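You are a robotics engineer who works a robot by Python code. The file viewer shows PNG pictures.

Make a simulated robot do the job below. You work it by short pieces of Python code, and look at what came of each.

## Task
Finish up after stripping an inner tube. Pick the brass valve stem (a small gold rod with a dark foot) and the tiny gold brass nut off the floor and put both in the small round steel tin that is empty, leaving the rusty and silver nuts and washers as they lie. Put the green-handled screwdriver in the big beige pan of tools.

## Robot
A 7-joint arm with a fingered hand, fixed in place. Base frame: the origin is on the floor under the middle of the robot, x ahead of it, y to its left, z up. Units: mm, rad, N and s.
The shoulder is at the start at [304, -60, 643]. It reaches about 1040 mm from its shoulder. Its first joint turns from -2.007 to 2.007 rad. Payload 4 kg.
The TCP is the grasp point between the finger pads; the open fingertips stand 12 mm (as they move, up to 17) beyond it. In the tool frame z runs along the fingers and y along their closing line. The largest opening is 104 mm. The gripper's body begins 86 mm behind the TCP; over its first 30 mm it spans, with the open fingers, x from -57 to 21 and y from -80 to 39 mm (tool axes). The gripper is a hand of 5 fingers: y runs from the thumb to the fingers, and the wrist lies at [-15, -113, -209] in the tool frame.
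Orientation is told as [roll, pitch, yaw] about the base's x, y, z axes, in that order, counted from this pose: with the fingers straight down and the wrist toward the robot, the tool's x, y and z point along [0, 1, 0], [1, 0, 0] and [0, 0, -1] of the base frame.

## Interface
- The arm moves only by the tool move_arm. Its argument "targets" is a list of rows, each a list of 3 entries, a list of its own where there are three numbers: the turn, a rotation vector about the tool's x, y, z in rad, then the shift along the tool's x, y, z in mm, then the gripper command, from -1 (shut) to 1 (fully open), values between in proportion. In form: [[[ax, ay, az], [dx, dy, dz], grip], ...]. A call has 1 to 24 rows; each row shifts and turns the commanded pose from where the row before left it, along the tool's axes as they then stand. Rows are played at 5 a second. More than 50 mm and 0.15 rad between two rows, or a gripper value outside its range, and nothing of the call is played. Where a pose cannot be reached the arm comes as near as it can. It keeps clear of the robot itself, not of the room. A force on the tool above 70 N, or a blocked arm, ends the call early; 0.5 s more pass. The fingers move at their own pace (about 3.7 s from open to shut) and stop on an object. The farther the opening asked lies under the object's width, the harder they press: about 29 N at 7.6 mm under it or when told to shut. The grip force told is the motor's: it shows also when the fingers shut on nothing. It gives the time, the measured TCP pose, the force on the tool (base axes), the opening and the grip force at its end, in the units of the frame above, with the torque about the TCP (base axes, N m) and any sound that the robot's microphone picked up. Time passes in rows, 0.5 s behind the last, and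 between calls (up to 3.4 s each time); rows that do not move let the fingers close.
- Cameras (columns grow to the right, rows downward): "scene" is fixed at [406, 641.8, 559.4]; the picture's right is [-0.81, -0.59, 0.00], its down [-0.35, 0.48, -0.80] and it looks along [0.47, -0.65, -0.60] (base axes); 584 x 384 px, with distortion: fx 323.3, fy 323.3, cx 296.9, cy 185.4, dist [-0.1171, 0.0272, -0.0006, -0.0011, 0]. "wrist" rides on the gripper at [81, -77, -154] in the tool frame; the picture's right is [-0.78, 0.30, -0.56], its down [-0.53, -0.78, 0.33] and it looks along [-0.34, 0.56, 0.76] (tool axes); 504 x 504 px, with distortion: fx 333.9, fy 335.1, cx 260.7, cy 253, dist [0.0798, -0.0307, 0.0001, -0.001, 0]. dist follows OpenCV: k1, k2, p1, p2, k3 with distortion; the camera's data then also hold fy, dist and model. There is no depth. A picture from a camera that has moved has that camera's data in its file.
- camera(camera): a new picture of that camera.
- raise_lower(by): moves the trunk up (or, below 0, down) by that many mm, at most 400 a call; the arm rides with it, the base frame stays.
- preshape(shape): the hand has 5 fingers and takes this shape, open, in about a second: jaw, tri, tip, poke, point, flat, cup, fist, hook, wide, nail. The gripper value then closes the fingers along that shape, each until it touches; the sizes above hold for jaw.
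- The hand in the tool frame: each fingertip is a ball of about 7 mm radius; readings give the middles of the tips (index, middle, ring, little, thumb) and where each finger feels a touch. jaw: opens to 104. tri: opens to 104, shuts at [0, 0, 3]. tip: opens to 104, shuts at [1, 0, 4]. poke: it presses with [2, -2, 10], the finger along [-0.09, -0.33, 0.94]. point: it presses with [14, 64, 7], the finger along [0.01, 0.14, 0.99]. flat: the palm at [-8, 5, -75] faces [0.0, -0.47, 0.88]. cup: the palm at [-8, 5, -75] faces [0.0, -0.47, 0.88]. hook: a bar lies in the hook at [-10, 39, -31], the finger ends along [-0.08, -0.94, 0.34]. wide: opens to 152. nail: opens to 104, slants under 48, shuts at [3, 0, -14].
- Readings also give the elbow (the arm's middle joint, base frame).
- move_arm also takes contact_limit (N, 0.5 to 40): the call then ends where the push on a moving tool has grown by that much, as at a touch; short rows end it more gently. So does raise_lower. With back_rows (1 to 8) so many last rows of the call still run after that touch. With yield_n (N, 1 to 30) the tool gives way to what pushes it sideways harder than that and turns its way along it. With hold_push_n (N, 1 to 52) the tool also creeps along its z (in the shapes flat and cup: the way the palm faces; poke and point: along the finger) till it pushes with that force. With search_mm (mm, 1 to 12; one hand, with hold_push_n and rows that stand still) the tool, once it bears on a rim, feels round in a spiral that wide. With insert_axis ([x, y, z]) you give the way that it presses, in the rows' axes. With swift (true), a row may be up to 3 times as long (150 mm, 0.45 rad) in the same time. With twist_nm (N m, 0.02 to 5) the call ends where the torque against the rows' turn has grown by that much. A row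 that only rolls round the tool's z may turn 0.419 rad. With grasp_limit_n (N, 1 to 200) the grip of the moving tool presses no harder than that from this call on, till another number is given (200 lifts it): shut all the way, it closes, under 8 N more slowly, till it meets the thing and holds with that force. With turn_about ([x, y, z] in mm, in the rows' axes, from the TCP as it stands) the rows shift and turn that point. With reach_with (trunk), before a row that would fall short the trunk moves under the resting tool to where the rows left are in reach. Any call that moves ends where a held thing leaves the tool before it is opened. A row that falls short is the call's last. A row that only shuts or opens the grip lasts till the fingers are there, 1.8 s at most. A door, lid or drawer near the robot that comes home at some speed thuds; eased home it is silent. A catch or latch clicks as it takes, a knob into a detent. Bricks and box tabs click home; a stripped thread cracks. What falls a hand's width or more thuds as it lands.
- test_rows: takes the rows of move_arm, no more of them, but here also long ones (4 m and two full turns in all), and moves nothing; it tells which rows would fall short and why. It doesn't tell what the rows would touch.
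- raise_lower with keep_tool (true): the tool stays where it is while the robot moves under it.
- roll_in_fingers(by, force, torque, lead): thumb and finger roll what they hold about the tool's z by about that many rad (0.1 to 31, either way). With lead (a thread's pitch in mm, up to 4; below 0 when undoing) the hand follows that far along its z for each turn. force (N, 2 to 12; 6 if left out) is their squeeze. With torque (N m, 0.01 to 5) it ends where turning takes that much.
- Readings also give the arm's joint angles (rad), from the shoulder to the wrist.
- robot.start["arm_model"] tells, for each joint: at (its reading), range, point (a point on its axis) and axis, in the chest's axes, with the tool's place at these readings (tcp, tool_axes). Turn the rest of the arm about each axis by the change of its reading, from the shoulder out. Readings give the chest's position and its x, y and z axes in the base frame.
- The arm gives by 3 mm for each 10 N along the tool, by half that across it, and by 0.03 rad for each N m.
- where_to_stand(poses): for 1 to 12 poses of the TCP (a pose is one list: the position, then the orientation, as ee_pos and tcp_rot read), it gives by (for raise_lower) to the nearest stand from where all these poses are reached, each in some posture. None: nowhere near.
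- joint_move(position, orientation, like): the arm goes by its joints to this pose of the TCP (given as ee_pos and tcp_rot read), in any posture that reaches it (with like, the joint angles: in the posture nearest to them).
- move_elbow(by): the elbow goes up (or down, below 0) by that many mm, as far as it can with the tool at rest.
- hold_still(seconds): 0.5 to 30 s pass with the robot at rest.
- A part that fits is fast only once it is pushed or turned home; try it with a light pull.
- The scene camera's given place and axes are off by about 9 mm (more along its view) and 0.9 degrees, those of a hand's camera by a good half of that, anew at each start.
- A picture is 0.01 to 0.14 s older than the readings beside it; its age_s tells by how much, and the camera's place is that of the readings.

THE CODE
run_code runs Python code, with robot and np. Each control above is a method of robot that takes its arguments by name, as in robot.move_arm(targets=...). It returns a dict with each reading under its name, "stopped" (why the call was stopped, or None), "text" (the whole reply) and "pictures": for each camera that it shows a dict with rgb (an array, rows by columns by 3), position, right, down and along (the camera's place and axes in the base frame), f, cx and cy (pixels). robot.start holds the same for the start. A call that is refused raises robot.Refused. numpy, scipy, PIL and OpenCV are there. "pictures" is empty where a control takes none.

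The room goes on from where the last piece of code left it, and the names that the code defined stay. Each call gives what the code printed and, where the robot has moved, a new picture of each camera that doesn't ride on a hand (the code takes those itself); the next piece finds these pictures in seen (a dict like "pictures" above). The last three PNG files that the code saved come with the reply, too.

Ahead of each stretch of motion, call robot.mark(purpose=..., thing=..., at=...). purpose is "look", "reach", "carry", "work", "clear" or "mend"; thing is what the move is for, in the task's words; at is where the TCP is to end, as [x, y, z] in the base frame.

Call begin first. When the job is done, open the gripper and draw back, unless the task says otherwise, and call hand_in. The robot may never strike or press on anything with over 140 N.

Request:
begin()

```text
The code runs in /workdir/runs/start0.
time_s: 0.0
ee_pos: [662.8, -323.2, 304.0]
tcp_rot: [0.002, 0.003, 0.0]
contact_force: [-0.5, -0.4, 0.3]
moment: [0.02, 0.0, 0.02]
opening: 103.4
grasp_force: 0.1
shape: jaw
fingertips: [[5.6, 57.7, 3.2], [-10.6, 59.0, 3.7], [-28.3, 59.0, 0.7], [-43.5, 57.3, -18.8], [0.2, -59.6, 2.3]]
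joint angles: [1.028, 0.864, 0.197, 2.33, -0.702, -0.569, -0.236]
elbow: [490.4, -353.7, 887.8]
trunk travel left (down, up): [-178.0, 732.0]
chest position: [304.9, -1.1, 642.0]
chest axes: [[1.0, -0.0002, -0.0012], [0.0002, 1.0, 0.0009], [0.0012, -0.0009, 1.0]]
at 0 s; pictures: scene
```

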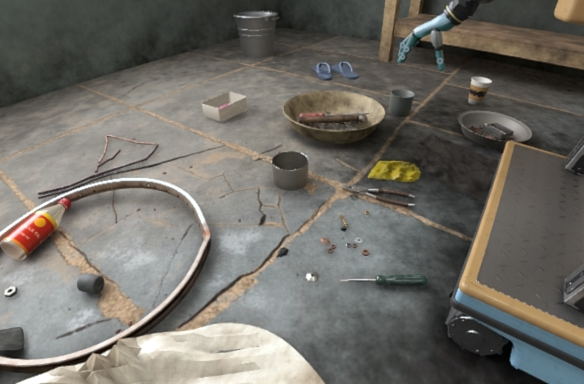

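```python
import numpy as np, cv2
from PIL import Image
print(robot.start.keys())
for k,v in robot.start.items():
    if k not in('pictures',): print(k, v)
s=robot.camera(camera='scene'); w=robot.camera(camera='wrist')
S=s['pictures']['scene']; W=w['pictures']['wrist']
print({k:v for k,v in S.items() if k!='rgb'}); print({k:v for k,v in W.items() if k!='rgb'})
Image.fromarray(S['rgb']).resize((1752,1152),Image.LANCZOS).save('s.png')
Image.fromarray(W['rgb']).resize((1008,1008),Image.LANCZOS).save('w.png')
Image.fromarray(S['rgb'][140:310,250:450]).resize((1400,1190),Image.BICUBIC).save('s2.png')
```

```text
dict_keys(['stopped', 'text', 'time_s', 'ee_pos', 'tcp_rot', 'contact_force', 'moment', 'opening', 'grasp_force', 'shape', 'fingertips', 'joint angles', 'elbow', 'trunk travel left (down, up)', 'chest position', 'chest axes', 'pictures', 'arm_model'])
stopped None
text time_s: 0.0
ee_pos: [662.8, -323.2, 304.0]
tcp_rot: [0.002, 0.003, 0.0]
contact_force: [-0.5, -0.4, 0.3]
moment: [0.02, 0.0, 0.02]
opening: 103.4
grasp_force: 0.1
shape: jaw
fingertips: [[5.6, 57.7, 3.2], [-10.6, 59.0, 3.7], [-28.3, 59.0, 0.7], [-43.5, 57.3, -18.8], [0.2, -59.6, 2.3]]
joint angles: [1.028, 0.864, 0.197, 2.33, -0.702, -0.569, -0.236]
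elbow: [490.4, -353.7, 887.8]
trunk travel left (down, up): [-178.0, 732.0]
chest position: [304.9, -1.1, 642.0]
chest axes: [[1.0, -0.0002, -0.0012], [0.0002, 1.0, 0.0009], [0.0012, -0.0009, 1.0]]
time_s 0.0
ee_pos [662.8, -323.2, 304.0]
tcp_rot [0.002, 0.003, 0.0]
contact_force [-0.5, -0.4, 0.3]
moment [0.02, 0.0, 0.02]
opening 103.4
grasp_force 0.1
shape jaw
fingertips [[5.6, 57.7, 3.2], [-10.6, 59.0, 3.7], [-28.3, 59.0, 0.7], [-43.5, 57.3, -18.8], [0.2, -59.6, 2.3]]
joint angles [1.028, 0.864, 0.197, 2.33, -0.702, -0.569, -0.236]
elbow [490.4, -353.7, 887.8]
trunk travel left (down, up) [-178.0, 732.0]
chest position [304.9, -1.1, 642.0]
chest axes [[1.0, -0.0002, -0.0012], [0.0002, 1.0, 0.0009], [0.0012, -0.0009, 1.0]]
arm_model {'at': [1.02835, 0.86394, 0.19652, 2.33036, -0.7018, -0.56828, -0.23597], 'range': [[-1.95477, 1.95477], [-0.31416, 2.70526], [-2.56563, 2.56563], [0.03491, 2.56563], [-2.86234, 2.86234], [-2.00713, 2.00713], [-3.00197, 3.00197]], 'point': [[-0.6, -59.5, -99.2], [-0.8, -59.4, 0.8], [49.1, -142.2, 83.5], [185.2, -353.1, 246.8], [221.2, -369.2, 126.3], [244.4, -337.3, -126.4], [286.6, -337.3, -182.2]], 'axis': [[0.0012, -0.0009, -1.0], [0.8565, 0.5162, 0.0005], [0.3917, -0.6506, 0.6505], [0.7743, 0.615, 0.1488], [0.0906, 0.125, -0.988], [0.1871, 0.9723, 0.1402], [0.6028, -0.0009, -0.7979]], 'slides': [False, False, False, False, False, False, False], 'tcp': [358.1, -322.5, -335.5], 'tool_axes': [[0.0006, 1.0, -0.0008], [1.0, -0.0006, 0.0013], [0.0013, -0.0008, -1.0]]}
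{'position': array([406. , 641.8, 559.4]), 'right': array([-0.8056, -0.5924,  0.    ]), 'down': array([-0.3542,  0.4817, -0.8016]), 'along': array([ 0.4749, -0.6458, -0.5979]), 'f': 323.3, 'cx': 296.9, 'cy': 185.4, 'fy': 323.3, 'dist': array([-0.1171,  0.0272, -0.0006, -0.0011,  0.    ]), 'model': 'radial', 'age_s': 0.048}
{'position': array([ 586.7, -242.7,  457.5]), 'right': array([ 0.2954, -0.7773,  0.5556]), 'down': array([-0.7772, -0.5337, -0.3333]), 'along': array([ 0.5556, -0.3334, -0.7617]), 'f': 333.9, 'cx': 260.7, 'cy': 253.0, 'fy': 335.1, 'dist': array([ 0.0798, -0.0307,  0.0001, -0.001 ,  0.    ]), 'model': 'radial', 'age_s': 0.044}
at 0 s; pictures: s.png, w.png, s2.png
```

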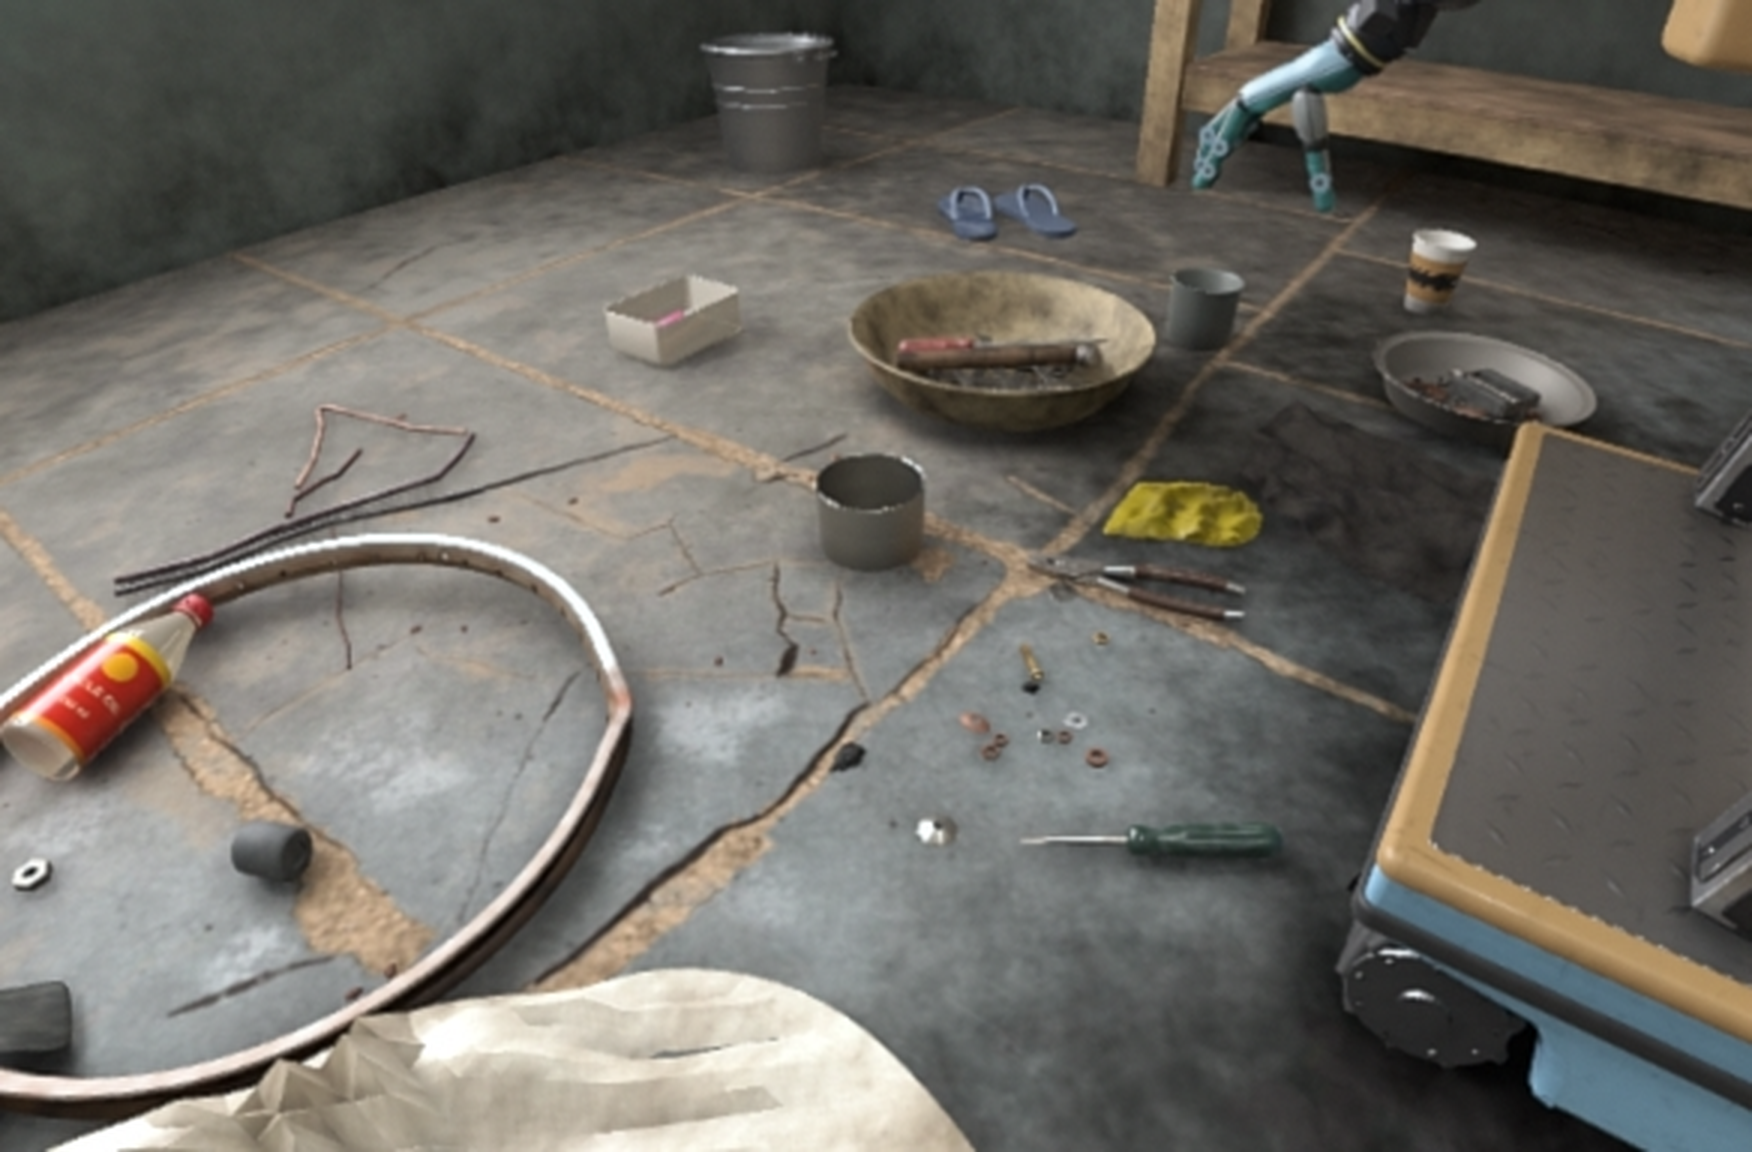

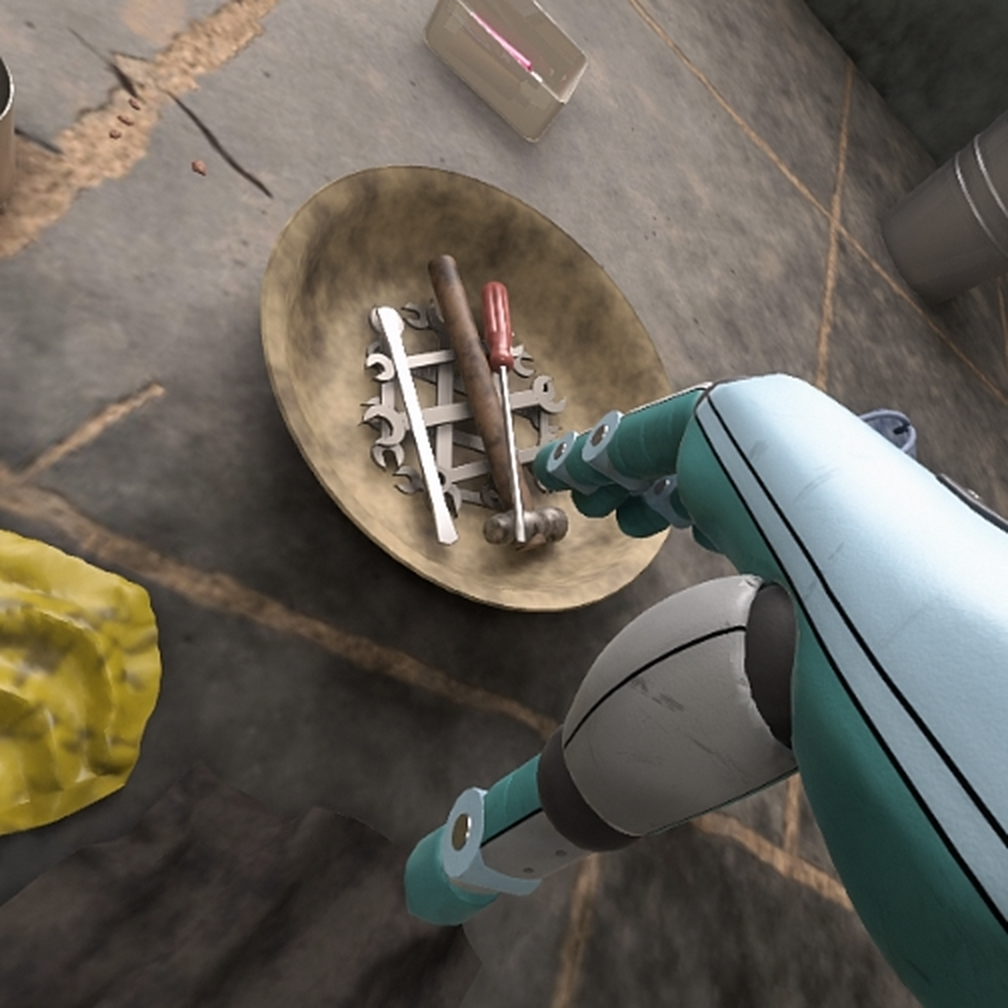

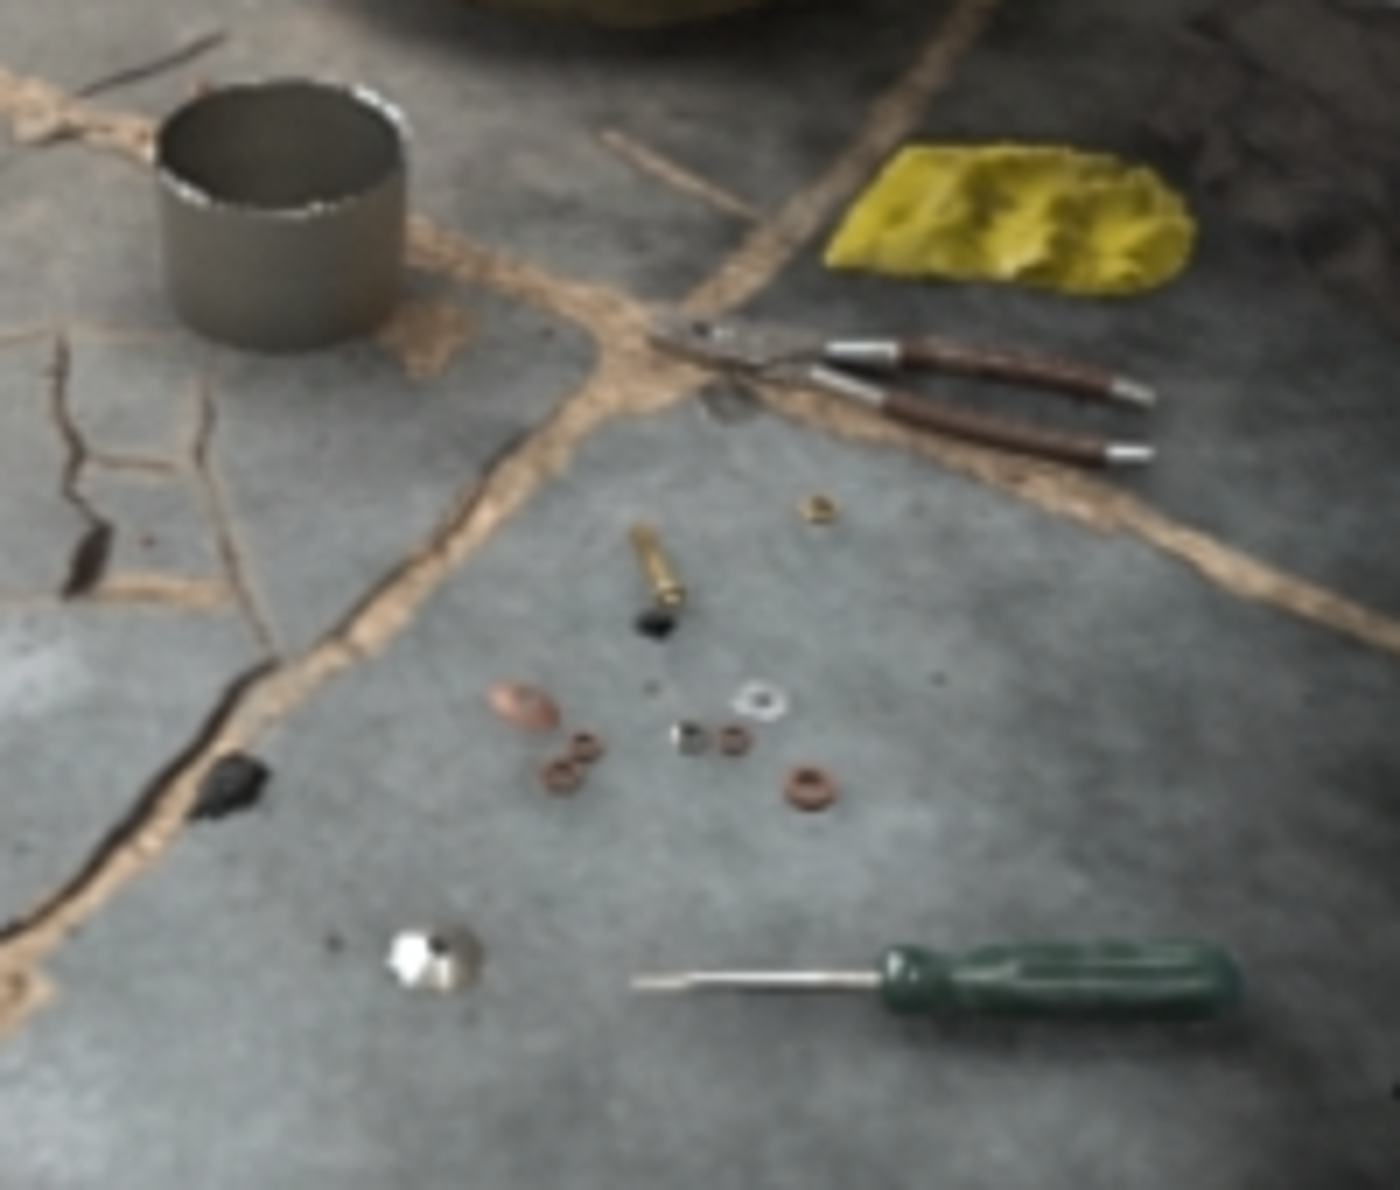

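```python
from scipy.spatial.transform import Rotation as Rot
def K(C): return np.array([[C['f'],0,C['cx']],[0,C['fy'],C['cy']],[0,0,1.]])
def Rc(C): return np.array([C['right'],C['down'],C['along']]).T
def ray(C,u,v):
    p=cv2.undistortPointsIter(np.array([[[u,v]]],float),K(C),np.array(C['dist']),None,None,(3,100,1e-9))[0,0]
    d=Rc(C)@np.array([p[0],p[1],1]); return d/np.linalg.norm(d)
def hit(C,u,v,z=0):
    d=ray(C,u,v); o=np.array(C['position']); return o+d*(z-o[2])/d[2]
def proj(C,P):
    P=np.atleast_2d(np.array(P,float)); q=(P-C['position'])@Rc(C)
    return cv2.projectPoints(q,np.zeros(3),np.zeros(3),K(C),np.array(C['dist']))[0][:,0]
np.set_printoptions(precision=3,suppress=True,linewidth=150)
def s2(x,y): return (250+(x+.5)/7-.5,140+(y+.5)/7-.5)
def s1(x,y): return ((x+.5)/3-.5,(y+.5)/3-.5)
def w2(x,y): return ((x+.5)/2-.5,(y+.5)/2-.5)
for n,p,z in [('nut',s2(819,510),2),('stem tip',s2(640,527),3),('stem end',s2(672,598),4),('dark',s2(656,625),3),('washer',s2(762,700),1),('sd tip',s2(632,984),3),('sd neck',s2(885,978),11),('sd end',s2(1243,980),12),
  ('tin front base',s2(285,350),0),('pliers end',s2(1152,452),4),('pliers end2',s2(1152,398),4),('pliers tip',s2(660,335),4),('rnut',s2(811,788),3),('cone',s2(436,958),3),
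  ('tin2 front base',s1(1200,349),0),('pan front base',s1(1005,430),0),('base corner',s1(1385,865),200),('base wheel',s1(1440,1065),0)]:
    print(n,hit(S,*p,z))
for z in (50,60,70,80):
    print(z,[hit(S,*s2(*p),z) for p in [(156,152),(408,140),(285,213),(285,82)]])
for z in (60,70,80,90,100):
    print(z,[hit(S,*s1(*p),z) for p in [(850,330),(1155,340),(1003,395),(1003,272)]])
    print('   ',[hit(W,*w2(*p),z) for p in [(262,300),(420,166),(540,611),(600,265),(350,520)]])
print(hit(S,*s2(603,132)),hit(W,*w2(160,388)))
print(hit(S,*s1(845,437)),hit(W,*w2(270,195)))
print(hit(S,*s1(1222,362)),hit(W,*w2(620,775)))
print(hit(S,*s1(757,197)),hit(W,*w2(836,222)))
```

```text
nut [632.36   27.094   2.   ]
stem tip [681.377  75.745   3.   ]
stem end [652.676 102.7     4.   ]
dark [650.901 116.953   3.   ]
washer [604.286 125.458   1.   ]
sd tip [579.869 254.019   3.   ]
sd neck [517.214 214.233  11.   ]
sd end [427.908 154.108  12.   ]
tin front base [853.719  64.722   0.   ]
pliers end [540.929 -77.752   4.   ]
pliers end2 [ 552.837 -110.451    4.   ]
pliers tip [733.288 -29.761   4.   ]
rnut [571.922 153.031   3.   ]
cone [632.642 280.361   3.   ]
tin2 front base [ 791.605 -605.606    0.   ]
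pan front base [ 891.144 -242.842    0.   ]
base corner [376.301 308.571 200.   ]
base wheel [291.515 250.007   0.   ]
50 [array([939.783,  39.822,  50.   ]), array([860.127, -30.405,  50.   ]), array([868.572,  44.193,  50.   ]), array([930.87 , -37.661,  50.   ])]
60 [array([929.305,  51.64 ,  60.   ]), array([851.212, -17.209,  60.   ]), array([859.492,  55.924,  60.   ]), array([920.566, -24.323,  60.   ])]
70 [array([918.826,  63.457,  70.   ]), array([842.297,  -4.013,  70.   ]), array([850.411,  67.656,  70.   ]), array([910.262, -10.984,  70.   ])]
80 [array([908.347,  75.275,  80.   ]), array([833.382,   9.183,  80.   ]), array([841.33 ,  79.388,  80.   ]), array([899.959,   2.354,  80.   ])]
60 [array([1130.347, -254.182,   60.   ]), array([ 806.34 , -461.614,   60.   ]), array([ 881.973, -215.398,   60.   ]), array([1082.036, -550.029,   60.   ])]
    [array([ 895.374, -185.717,   60.   ]), array([1113.166, -214.178,   60.   ]), array([ 807.049, -460.484,   60.   ]), array([1182.539, -402.908,   60.   ]), array([ 789.452, -306.075,   60.   ])]
70 [array([1115.843, -236.24 ,   70.   ]), array([ 798.324, -439.519,   70.   ]), array([ 872.442, -198.234,   70.   ]), array([1068.499, -526.164,   70.   ])]
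    [array([ 887.609, -187.15 ,   70.   ]), array([1099.922, -214.895,   70.   ]), array([ 801.506, -455.006,   70.   ]), array([1167.55 , -398.877,   70.   ]), array([ 784.351, -304.481,   70.   ])]
80 [array([1101.339, -218.299,   80.   ]), array([ 790.307, -417.424,   80.   ]), array([ 862.911, -181.069,   80.   ]), array([1054.962, -502.298,   80.   ])]
    [array([ 879.843, -188.584,   80.   ]), array([1086.677, -215.613,   80.   ]), array([ 795.963, -449.527,   80.   ]), array([1152.56 , -394.847,   80.   ]), array([ 779.25 , -302.886,   80.   ])]
90 [array([1086.834, -200.358,   90.   ]), array([ 782.291, -395.329,   90.   ]), array([ 853.38 , -163.905,   90.   ]), array([1041.425, -478.433,   90.   ])]
    [array([ 872.078, -190.017,   90.   ]), array([1073.433, -216.33 ,   90.   ]), array([ 790.419, -444.048,   90.   ]), array([1137.57 , -390.817,   90.   ]), array([ 774.15 , -301.292,   90.   ])]
100 [array([1072.33 , -182.417,  100.   ]), array([ 774.274, -373.234,  100.   ]), array([ 843.849, -146.74 ,  100.   ]), array([1027.888, -454.568,  100.   ])]
    [array([ 864.313, -191.451,  100.   ]), array([1060.189, -217.048,  100.   ]), array([ 784.876, -438.569,  100.   ]), array([1122.581, -386.786,  100.   ]), array([ 769.049, -299.698,  100.   ])]
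[ 835.44  -156.337    0.   ] [ 831.221 -164.572    0.   ]
[1031.994 -118.122    0.   ] [1035.628 -133.345    0.   ]
[ 751.477 -584.322    0.   ] [ 750.558 -612.667    0.   ]
[1776.248 -769.626    0.   ] [1844.542 -825.369   -0.   ]
at 0 s; pictures: none, as the robot has not moved
```

```python
from scipy.spatial.transform import Slerp
from scipy.interpolate import CubicSpline, PchipInterpolator
R0=np.array([[0,1,0],[1,0,0],[0,0,-1.]]).T
def RM(rpy): return Rot.from_euler('xyz',rpy).as_matrix()@R0
def RPY(R): return Rot.from_matrix(R@R0.T).as_euler('xyz')
def Y(deg): return RM([0,0,np.radians(deg)])
last=robot.start
def pose(r=None):
    r=r or last
    return np.array(r['ee_pos'],float),RM(r['tcp_rot'])
def rows_from(p,R,seq):
    rows=[]
    for q,Q,g in seq:
        rows.append([Rot.from_matrix(R.T@Q).as_rotvec().tolist(),(R.T@(np.array(q,float)-p)).tolist(),float(g)])
        p,R=np.array(q,float),Q
    return rows
d=np.radians
for n,P in [('stem',[667,89,10,0,0,d(47)]),('nut',[632,27,10,0,0,d(47)]),('tin',[880,30,90,0,0,d(30)]),('sd124',[470,183,12,0,0,d(124)]),('sd-56',[470,183,12,0,0,d(-56)]),('pan',[930,-320,80,0,0,d(60)]),('pan',[930,-320,80,0,0,d(-30)])]:
    print(n,robot.where_to_stand(poses=[P])['text'])
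p,R=pose()
seq=[([667,89,120],Y(47),1),([667,89,0],Y(47),1),([667,89,130],Y(47),1),([880,30,130],Y(30),1),([880,30,60],Y(30),1),([880,30,130],Y(30),1),([470,183,120],Y(124),1),([470,183,10],Y(124),1),([470,183,180],Y(124),1),([930,-320,180],Y(60),1),([930,-320,60],Y(60),1)]
t=robot.test_rows(targets=rows_from(p,R,seq)); print(t)
```

```text
stem by: 0.0
nut by: 0.0
tin by: 0.0
sd124 by: 0.0
sd-56 by: None
pan by: -100.0
pan by: -100.0
{'stopped': None, 'text': 'every row is in reach\nfingertips at the last pose, as now bent (base frame): [[954.0, -267.0, 59.0], [969.0, -275.0, 59.0], [984.0, -283.0, 63.0], [996.0, -292.0, 82.0], [900.0, -371.0, 60.0]]', 'every row is in reach': '', 'fingertips at the last pose, as now bent (base frame)': [[954.0, -267.0, 59.0], [969.0, -275.0, 59.0], [984.0, -283.0, 63.0], [996.0, -292.0, 82.0], [900.0, -371.0, 60.0]], 'pictures': {}}
at 0 s; pictures: scene
```

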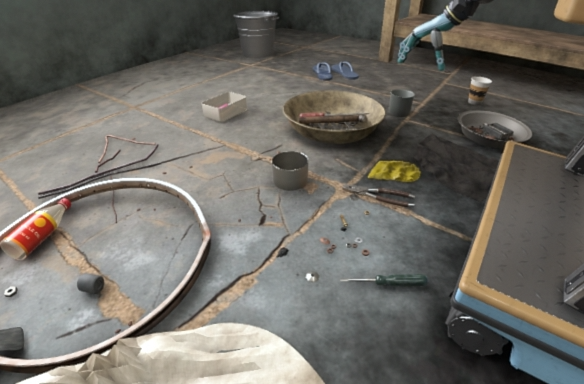

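```python
def show(r):
    print({k:r.get(k) for k in ('stopped','time_s','ee_pos','tcp_rot','contact_force','opening','grasp_force')}); 
def path(wps,g0,g1,step=42,astep=0.12,start=None,minrows=2,ease=True):
    # wps: list of (pos, R); smooth curve through them
    p,R=start or pose()
    P=np.array([p]+[np.array(w[0],float) for w in wps]); Rs=Rot.from_matrix([R]+[w[1] for w in wps])
    L=[max(np.linalg.norm(P[i+1]-P[i])/step,(Rs[i].inv()*Rs[i+1]).magnitude()/astep,1e-3) for i in range(len(P)-1)]
    s=np.r_[0,np.cumsum(L)]
    f=PchipInterpolator(s,P); sl=Slerp(s,Rs)
    n=max(minrows,int(np.ceil(s[-1])))
    while True:
        w=np.ones(n)
        if ease and n>=5: w[0]=w[-1]=.4; w[1]=w[-2]=.8
        u=np.clip(np.cumsum(w)/w.sum(),0,1)
        seq=[(f(x*s[-1]),sl(x*s[-1]).as_matrix(),g0+(g1-g0)*min(1,(i+1)/n*1.3)) for i,x in enumerate(u)]
        rows=rows_from(p,R,seq)
        if max(np.linalg.norm(r[1]) for r in rows)<=min(49.5,step*1.15) and max(np.linalg.norm(r[0]) for r in rows)<=min(.148,astep*1.15): return rows
        n+=1
def go(rows,**kw):
    global last
    last=robot.move_arm(targets=rows,**kw); print(last['text']); return last
pics={}
def snap(name,cam='wrist',save='w.png'):
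    C=robot.camera(camera=cam)['pictures'][cam]; pics[name]=C
    k=2 if cam=='wrist' else 3
    if save: Image.fromarray(C['rgb']).resize((C['rgb'].shape[1]*k,C['rgb'].shape[0]*k),Image.LANCZOS).save(save)
    return C
def crop(C,u,v,h,k,fn):
    u0=int(round(u-h));v0=int(round(v-h))
    Image.fromarray(C['rgb']).crop((u0,v0,u0+2*h,v0+2*h)).resize((2*h*k,2*h*k),Image.BICUBIC).save(fn)
    return lambda x,y:(u0+(x+.5)/k-.5,v0+(y+.5)/k-.5)
robot.mark(purpose='reach',thing='brass valve stem',at=[667,89,0])
last=robot.preshape(shape='nail'); print(last['text'])
rows=path([([668,-30,250],Y(30))],1,0); print(len(rows))
go(rows)
W1=snap('W1')
```

```text
time_s: 0.9
ee_pos: [662.8, -322.8, 303.7]
tcp_rot: [0.002, 0.003, -0.002]
contact_force: [-0.3, -0.6, -0.1]
moment: [0.01, 0.01, 0.03]
opening: 103.3
grasp_force: 0.0
shape: nail
fingertips: [[-0.5, 58.0, 3.1], [-9.8, -3.1, -42.1], [-24.8, -8.0, -49.4], [-35.9, -9.1, -56.9], [0.2, -59.6, 2.3]]
joint angles: [1.028, 0.864, 0.197, 2.33, -0.702, -0.567, -0.236]
elbow: [490.4, -353.7, 887.8]
trunk travel left (down, up): [-178.0, 732.0]
chest position: [304.9, -1.0, 642.0]
chest axes: [[1.0, 0.0, -0.0012], [0.0, 1.0, 0.0009], [0.0012, -0.0009, 1.0]]
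8
time_s: 3.9
ee_pos: [665.4, -30.5, 252.3]
tcp_rot: [0.003, -0.005, 0.523]
contact_force: [-0.5, 0.9, -0.2]
moment: [-0.02, 0.01, 0.0]
opening: 52.6
grasp_force: 0.1
shape: nail
fingertips: [[0.1, 33.1, -11.9], [-8.4, -4.2, -47.6], [-25.0, -7.1, -55.1], [-35.8, -7.9, -62.2], [1.2, -33.6, -11.8]]
joint angles: [0.424, 1.077, 0.255, 2.506, -0.337, -0.895, -0.6]
elbow: [666.5, -213.3, 810.9]
joints allow a turn about the tool's z of: [6.283, -0.698]
trunk travel left (down, up): [-178.0, 732.0]
chest position: [304.6, 0.4, 642.7]
chest axes: [[1.0, 0.0001, -0.0013], [-0.0001, 1.0, 0.0005], [0.0013, -0.0005, 1.0]]
at 4 s; pictures: scene, w.png
```

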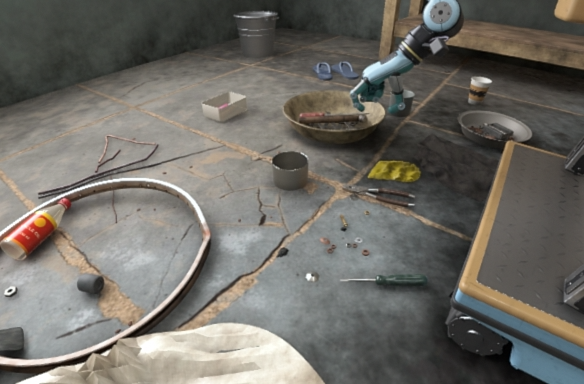

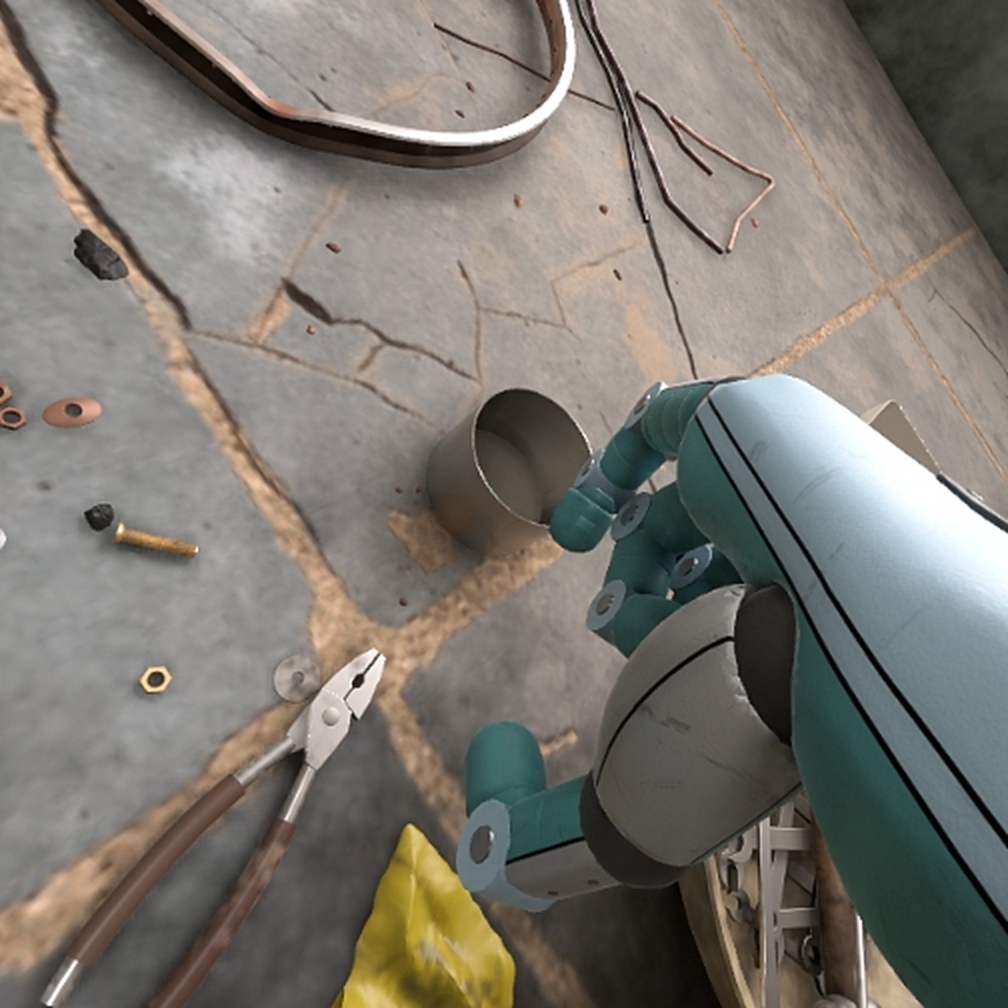

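```python
f1=crop(W1,70,268,40,12,'a.png'); f2=crop(W1,78,340,20,20,'b.png')
print('nut',hit(W1,*w2(156,680),4),'stem',hit(W1,*w2(118,533),4),hit(W1,*w2(198,551),3),'dark',hit(W1,*w2(99,517),4))
print(hit(W1,*w2(576,736)),hit(S,*s2(603,132)),hit(W,*w2(160,388)))
f3=crop(W1,255,235,55,9,'c.png')
```

```text
nut [630.489  20.958   4.   ] stem [651.841  98.453   4.   ] [680.608  72.144   3.   ] dark [648.501 110.074   4.   ]
[ 833.757 -165.319    0.   ] [ 835.44  -156.337    0.   ] [ 831.221 -164.572    0.   ]
at 4 s; pictures: a.png, b.png, c.png
```

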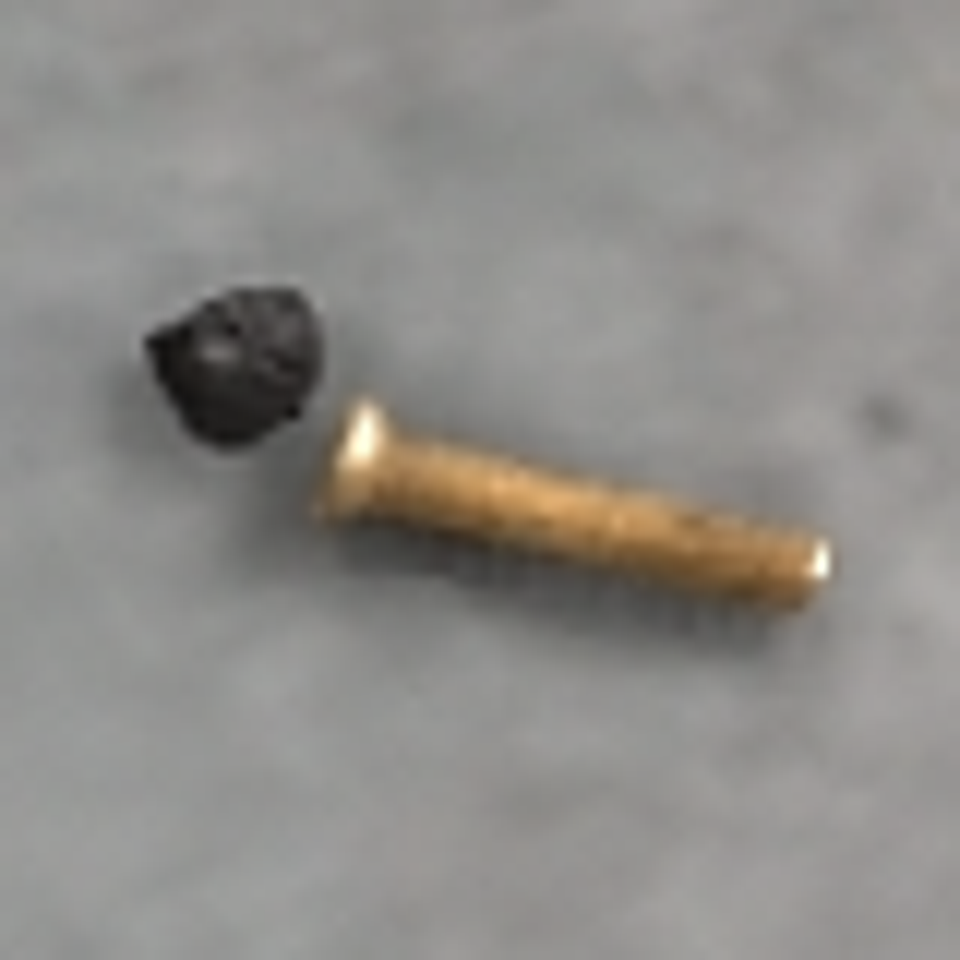

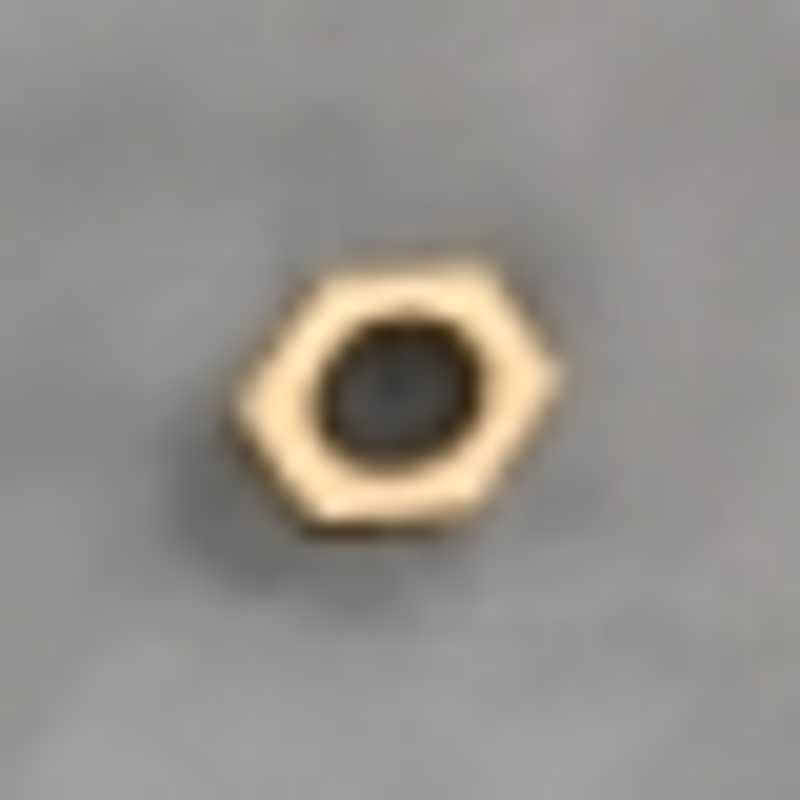

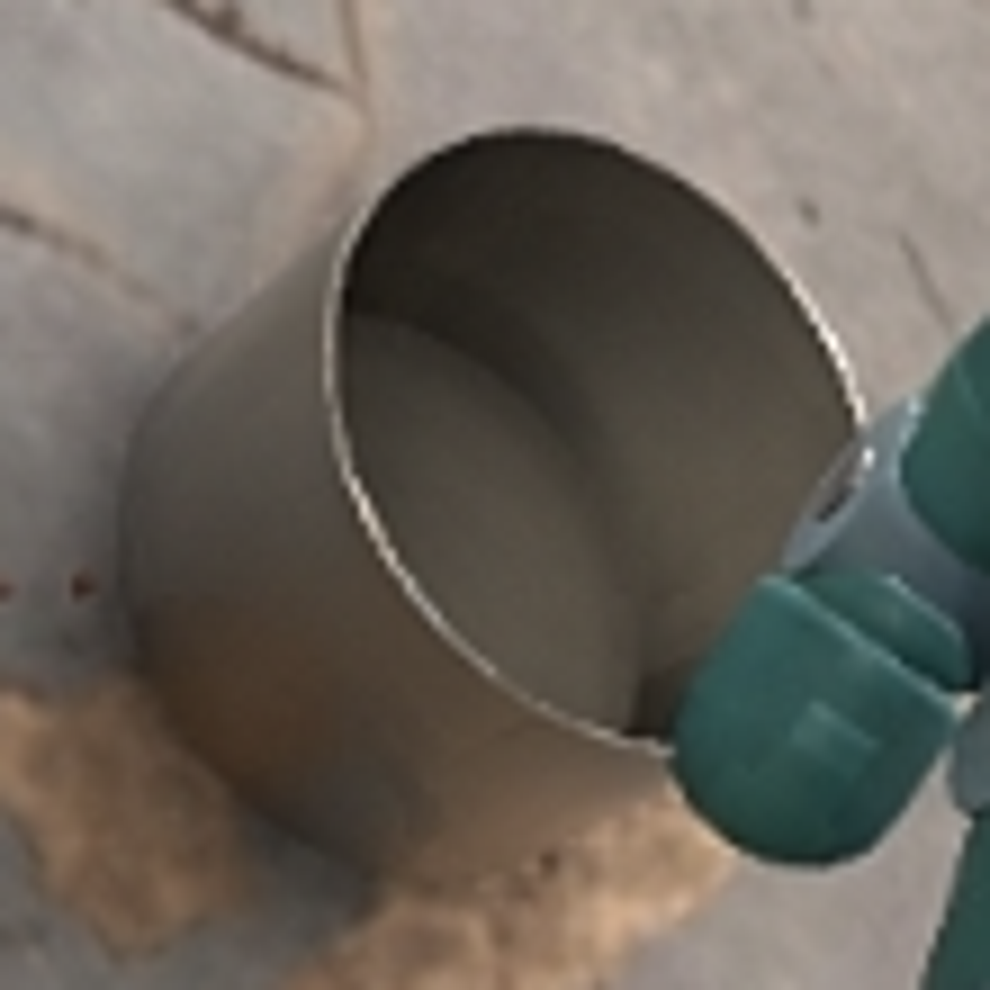

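```python
a=hit(W1,*f1(345,460),5); b=hit(W1,*f1(820,575),3); print(a,b,np.linalg.norm(a-b),np.degrees(np.arctan2(*(b-a)[[1,0]])))
print('dia',np.linalg.norm(hit(W1,*f1(600,480),3)-hit(W1,*f1(575,558),3)),'head',np.linalg.norm(hit(W1,*f1(370,400),5)-hit(W1,*f1(322,520),5)))
hx=np.array([hit(W1,*f2(*p),5) for p in [(228,410),(325,265),(490,258),(568,375),(475,520),(312,528)]]); print(hx,hx.mean(0))
for i in range(3): v=hx[i+3]-hx[i]; print(np.linalg.norm(v),np.degrees(np.arctan2(v[1],v[0])))
rows=path([([667,65,140],Y(45)),([667,85,45],Y(47.5))],0,-0.6); print(len(rows))
go(rows)
W2=snap('W2')
```

```text
[651.441  98.763   5.   ] [679.717  72.345   3.   ] 38.74855627150826 -43.05408419297781
dia 7.686970723933989 head 11.645809772171507
[[623.872  25.084   5.   ]
 [630.642  29.089   5.   ]
 [636.873  25.27    5.   ]
 [637.015  18.025   5.   ]
 [630.214  14.016   5.   ]
 [624.193  17.837   5.   ]] [630.468  21.553   5.   ]
14.918351707334923 -28.241375840673296
15.078806460206073 -91.62786265700588
14.697620142425837 -149.62274624645292
7
time_s: 5.8
ee_pos: [669.2, 85.8, 43.4]
tcp_rot: [-0.002, 0.002, 0.831]
contact_force: [0.5, 0.1, -0.6]
moment: [-0.02, 0.03, -0.01]
opening: 20.8
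grasp_force: 0.1
shape: nail
fingertips: [[2.7, 18.0, -14.3], [-8.4, -4.2, -47.6], [-25.0, -7.1, -55.1], [-35.8, -7.9, -62.2], [2.2, -19.1, -14.5]]
joint angles: [0.147, 1.588, 0.244, 2.021, -0.391, -0.866, -0.712]
elbow: [726.1, -109.6, 596.9]
joints allow a turn about the tool's z of: [1.92, -0.698]
trunk travel left (down, up): [-178.0, 732.0]
chest position: [303.7, -0.1, 641.4]
chest axes: [[1.0, 0.0001, -0.0014], [-0.0001, 1.0, 0.0002], [0.0014, -0.0002, 1.0]]
at 6 s; pictures: scene, w.png
```

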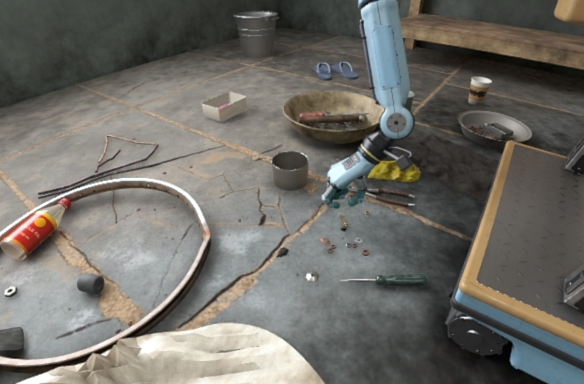

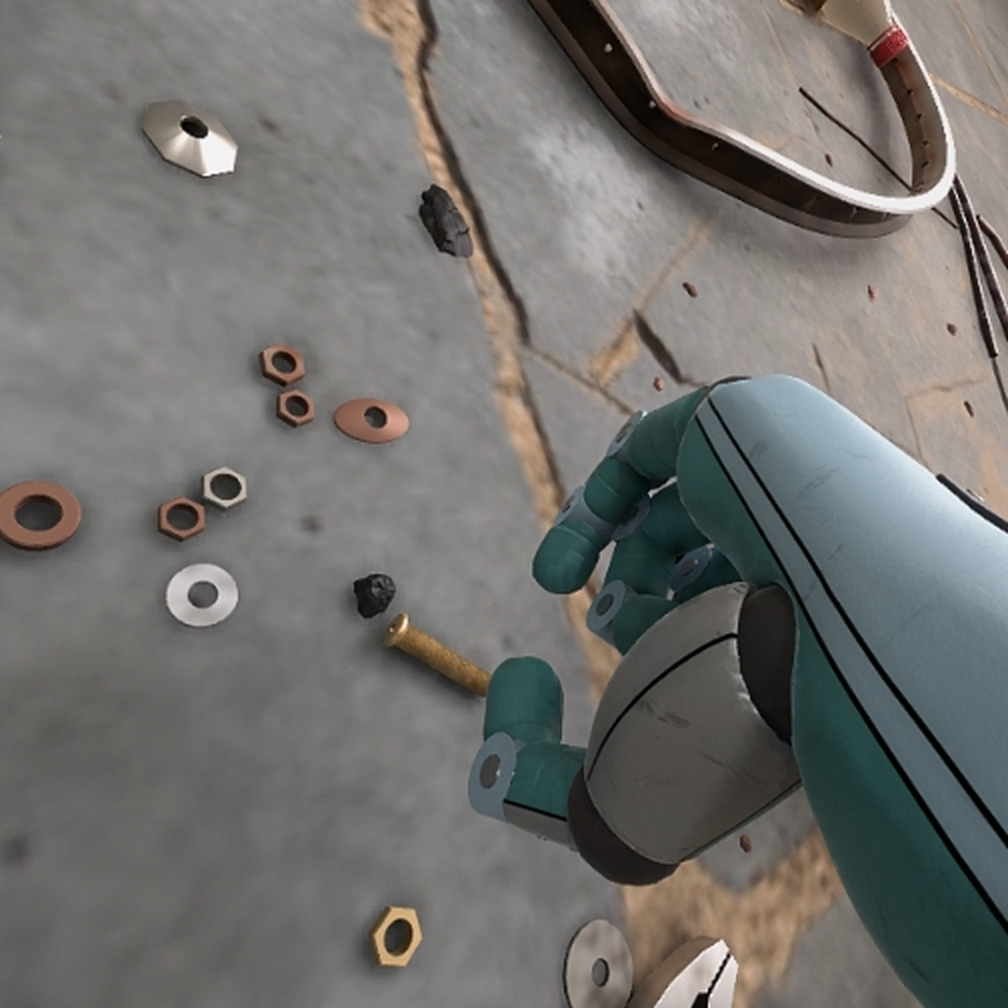

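```python
print('nut',hit(W2,*w2(397,936),4),'stem head',hit(W2,*w2(397,629),5),'dark',hit(W2,*w2(374,594),4))
p,R=pose()
tips=np.array(last['fingertips']); uv=proj(W2,p+tips@R.T); print(uv*2+.5)
im=cv2.resize(W2['rgb'],None,fx=4,fy=4,interpolation=cv2.INTER_CUBIC)
for t,(u,v) in zip(tips,uv):
    dist=(p+R@t-W2['position'])@W2['along']
    cv2.circle(im,(int(u*4+2),int(v*4+2)),int(4*334*8/dist),(255,0,0),1); cv2.circle(im,(int(u*4+2),int(v*4+2)),2,(255,0,0),-1)
Image.fromarray(im[900:1700,650:1450]).save('a.png')
def ortho(C,x0,x1,y0,y1,res=1.,z=0):
    xs=np.arange(x0,x1,res); ys=np.arange(y0,y1,res); X,Yy=np.meshgrid(xs,ys[::-1])
    P=np.c_[X.ravel(),Yy.ravel(),np.full(X.size,z)]
    q=(P-C['position'])@Rc(C); x=q[:,0]/q[:,2]; y=q[:,1]/q[:,2]; r2=x*x+y*y
    k1,k2,p1,p2,k3=C['dist']; f=1+k1*r2+k2*r2*r2
    u=C['f']*(x*f+2*p1*x*y+p2*(r2+2*x*x))+C['cx']; v=C['fy']*(y*f+p1*(r2+2*y*y)+2*p2*x*y)+C['cy']
    bad=(q[:,2]<=0)|(r2>1.8); u[bad]=-10
    return cv2.remap(C['rgb'],u.reshape(X.shape).astype('f'),v.reshape(X.shape).astype('f'),cv2.INTER_CUBIC)
o=[ortho(C,500,1000,-150,400) for C in (S,W1,W2)]
Image.fromarray(np.hstack(o)).save('b.png')
```

```text
nut [629.502  21.581   4.   ] stem head [651.293  97.537   5.   ] dark [647.526 109.752   4.   ]
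[[564.316 554.424]
 [666.419 620.174]
 [743.134 661.694]
 [804.184 683.714]
 [526.786 680.908]]
at 6 s; pictures: a.png, b.png
```

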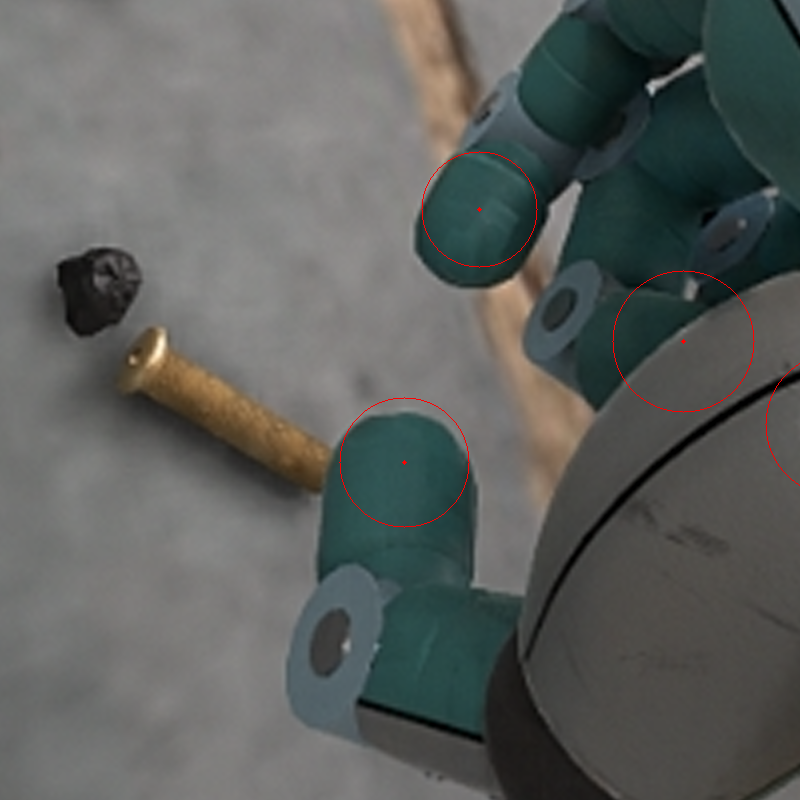

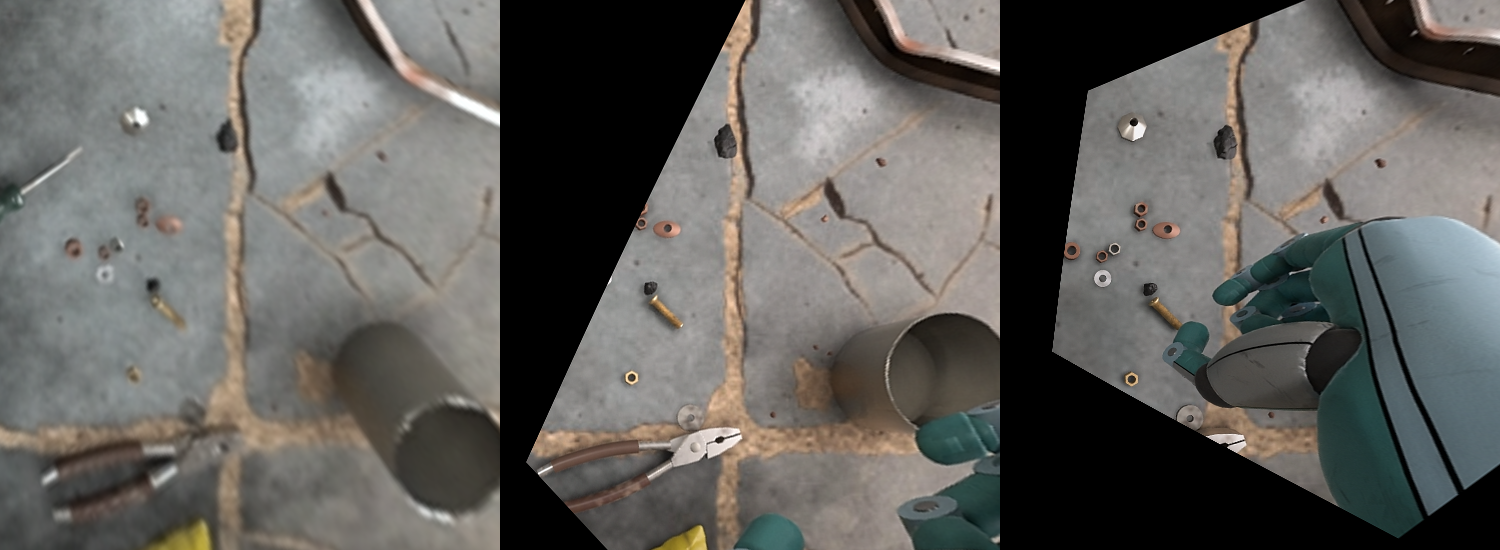

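```python
c=robot.camera(camera='wrist'); print(c['text'])
p0,R0s=pose(robot.start)
camT=R0s.T@(W['position']-p0); camR=R0s.T@Rc(W)
def pose_cam(C):
    R=Rot.from_matrix(Rc(C)@camR.T).as_matrix(); return C['position']-R@camT,R
for C in (W1,W2): 
    p,R=pose_cam(C); print(p,RPY(R))
def now(): return pose_cam(robot.camera(camera='wrist')['pictures']['wrist'])
p,R=now()
Q=Y(47.5)
rows=rows_from(p,R,[([668.7,86.1,26],Q,-.6),([668.4,86.2,10],Q,-.6),([668.4,86.2,1],Q,-.6)])
go(rows)
Z=[[0,0,0],[0,0,0]]
go([Z+[-.6]]*4,hold_push_n=3)
W3=snap('W3')
```

```text
taken
[665.341 -30.444 251.243] [ 0.002 -0.     0.522]
[668.819  84.605  41.92 ] [0.001 0.006 0.83 ]
time_s: 7.0
ee_pos: [667.3, 86.1, 3.2]
tcp_rot: [0.0, 0.002, 0.828]
contact_force: [0.2, 0.8, 0.3]
moment: [-0.02, 0.02, 0.01]
opening: 21.5
grasp_force: 0.1
shape: nail
fingertips: [[2.2, 17.8, -14.0], [-8.4, -4.2, -47.6], [-25.0, -7.1, -55.1], [-36.8, -7.9, -61.8], [2.2, -19.1, -14.5]]
joint angles: [0.154, 1.681, 0.239, 1.92, -0.417, -0.852, -0.712]
elbow: [717.1, -113.3, 558.8]
joints allow a turn about the tool's z of: [1.396, -0.698]
trunk travel left (down, up): [-178.0, 732.0]
chest position: [303.6, -0.1, 641.7]
chest axes: [[1.0, 0.0, -0.0014], [0.0, 1.0, 0.0002], [0.0014, -0.0002, 1.0]]
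time_s: 8.2
ee_pos: [668.6, 85.1, -2.1]
tcp_rot: [0.0, 0.002, 0.828]
contact_force: [-0.3, 0.5, -0.2]
mean force: [-0.18, 0.11, -0.01]
moment: [0.02, 0.0, 0.01]
opening: 21.5
grasp_force: 0.0
shape: nail
fingertips: [[2.2, 17.8, -14.0], [-8.4, -4.2, -47.6], [-25.0, -7.1, -55.1], [-36.8, -7.9, -61.8], [2.2, -19.1, -14.5]]
joint angles: [0.152, 1.691, 0.239, 1.908, -0.421, -0.848, -0.71]
elbow: [715.7, -110.8, 553.3]
joints allow a turn about the tool's z of: [1.396, -5.411]
trunk travel left (down, up): [-178.0, 732.0]
chest position: [303.6, -0.1, 641.7]
chest axes: [[1.0, 0.0, -0.0014], [0.0, 1.0, 0.0002], [0.0014, -0.0002, 1.0]]
at 8 s; pictures: scene, w.png
```

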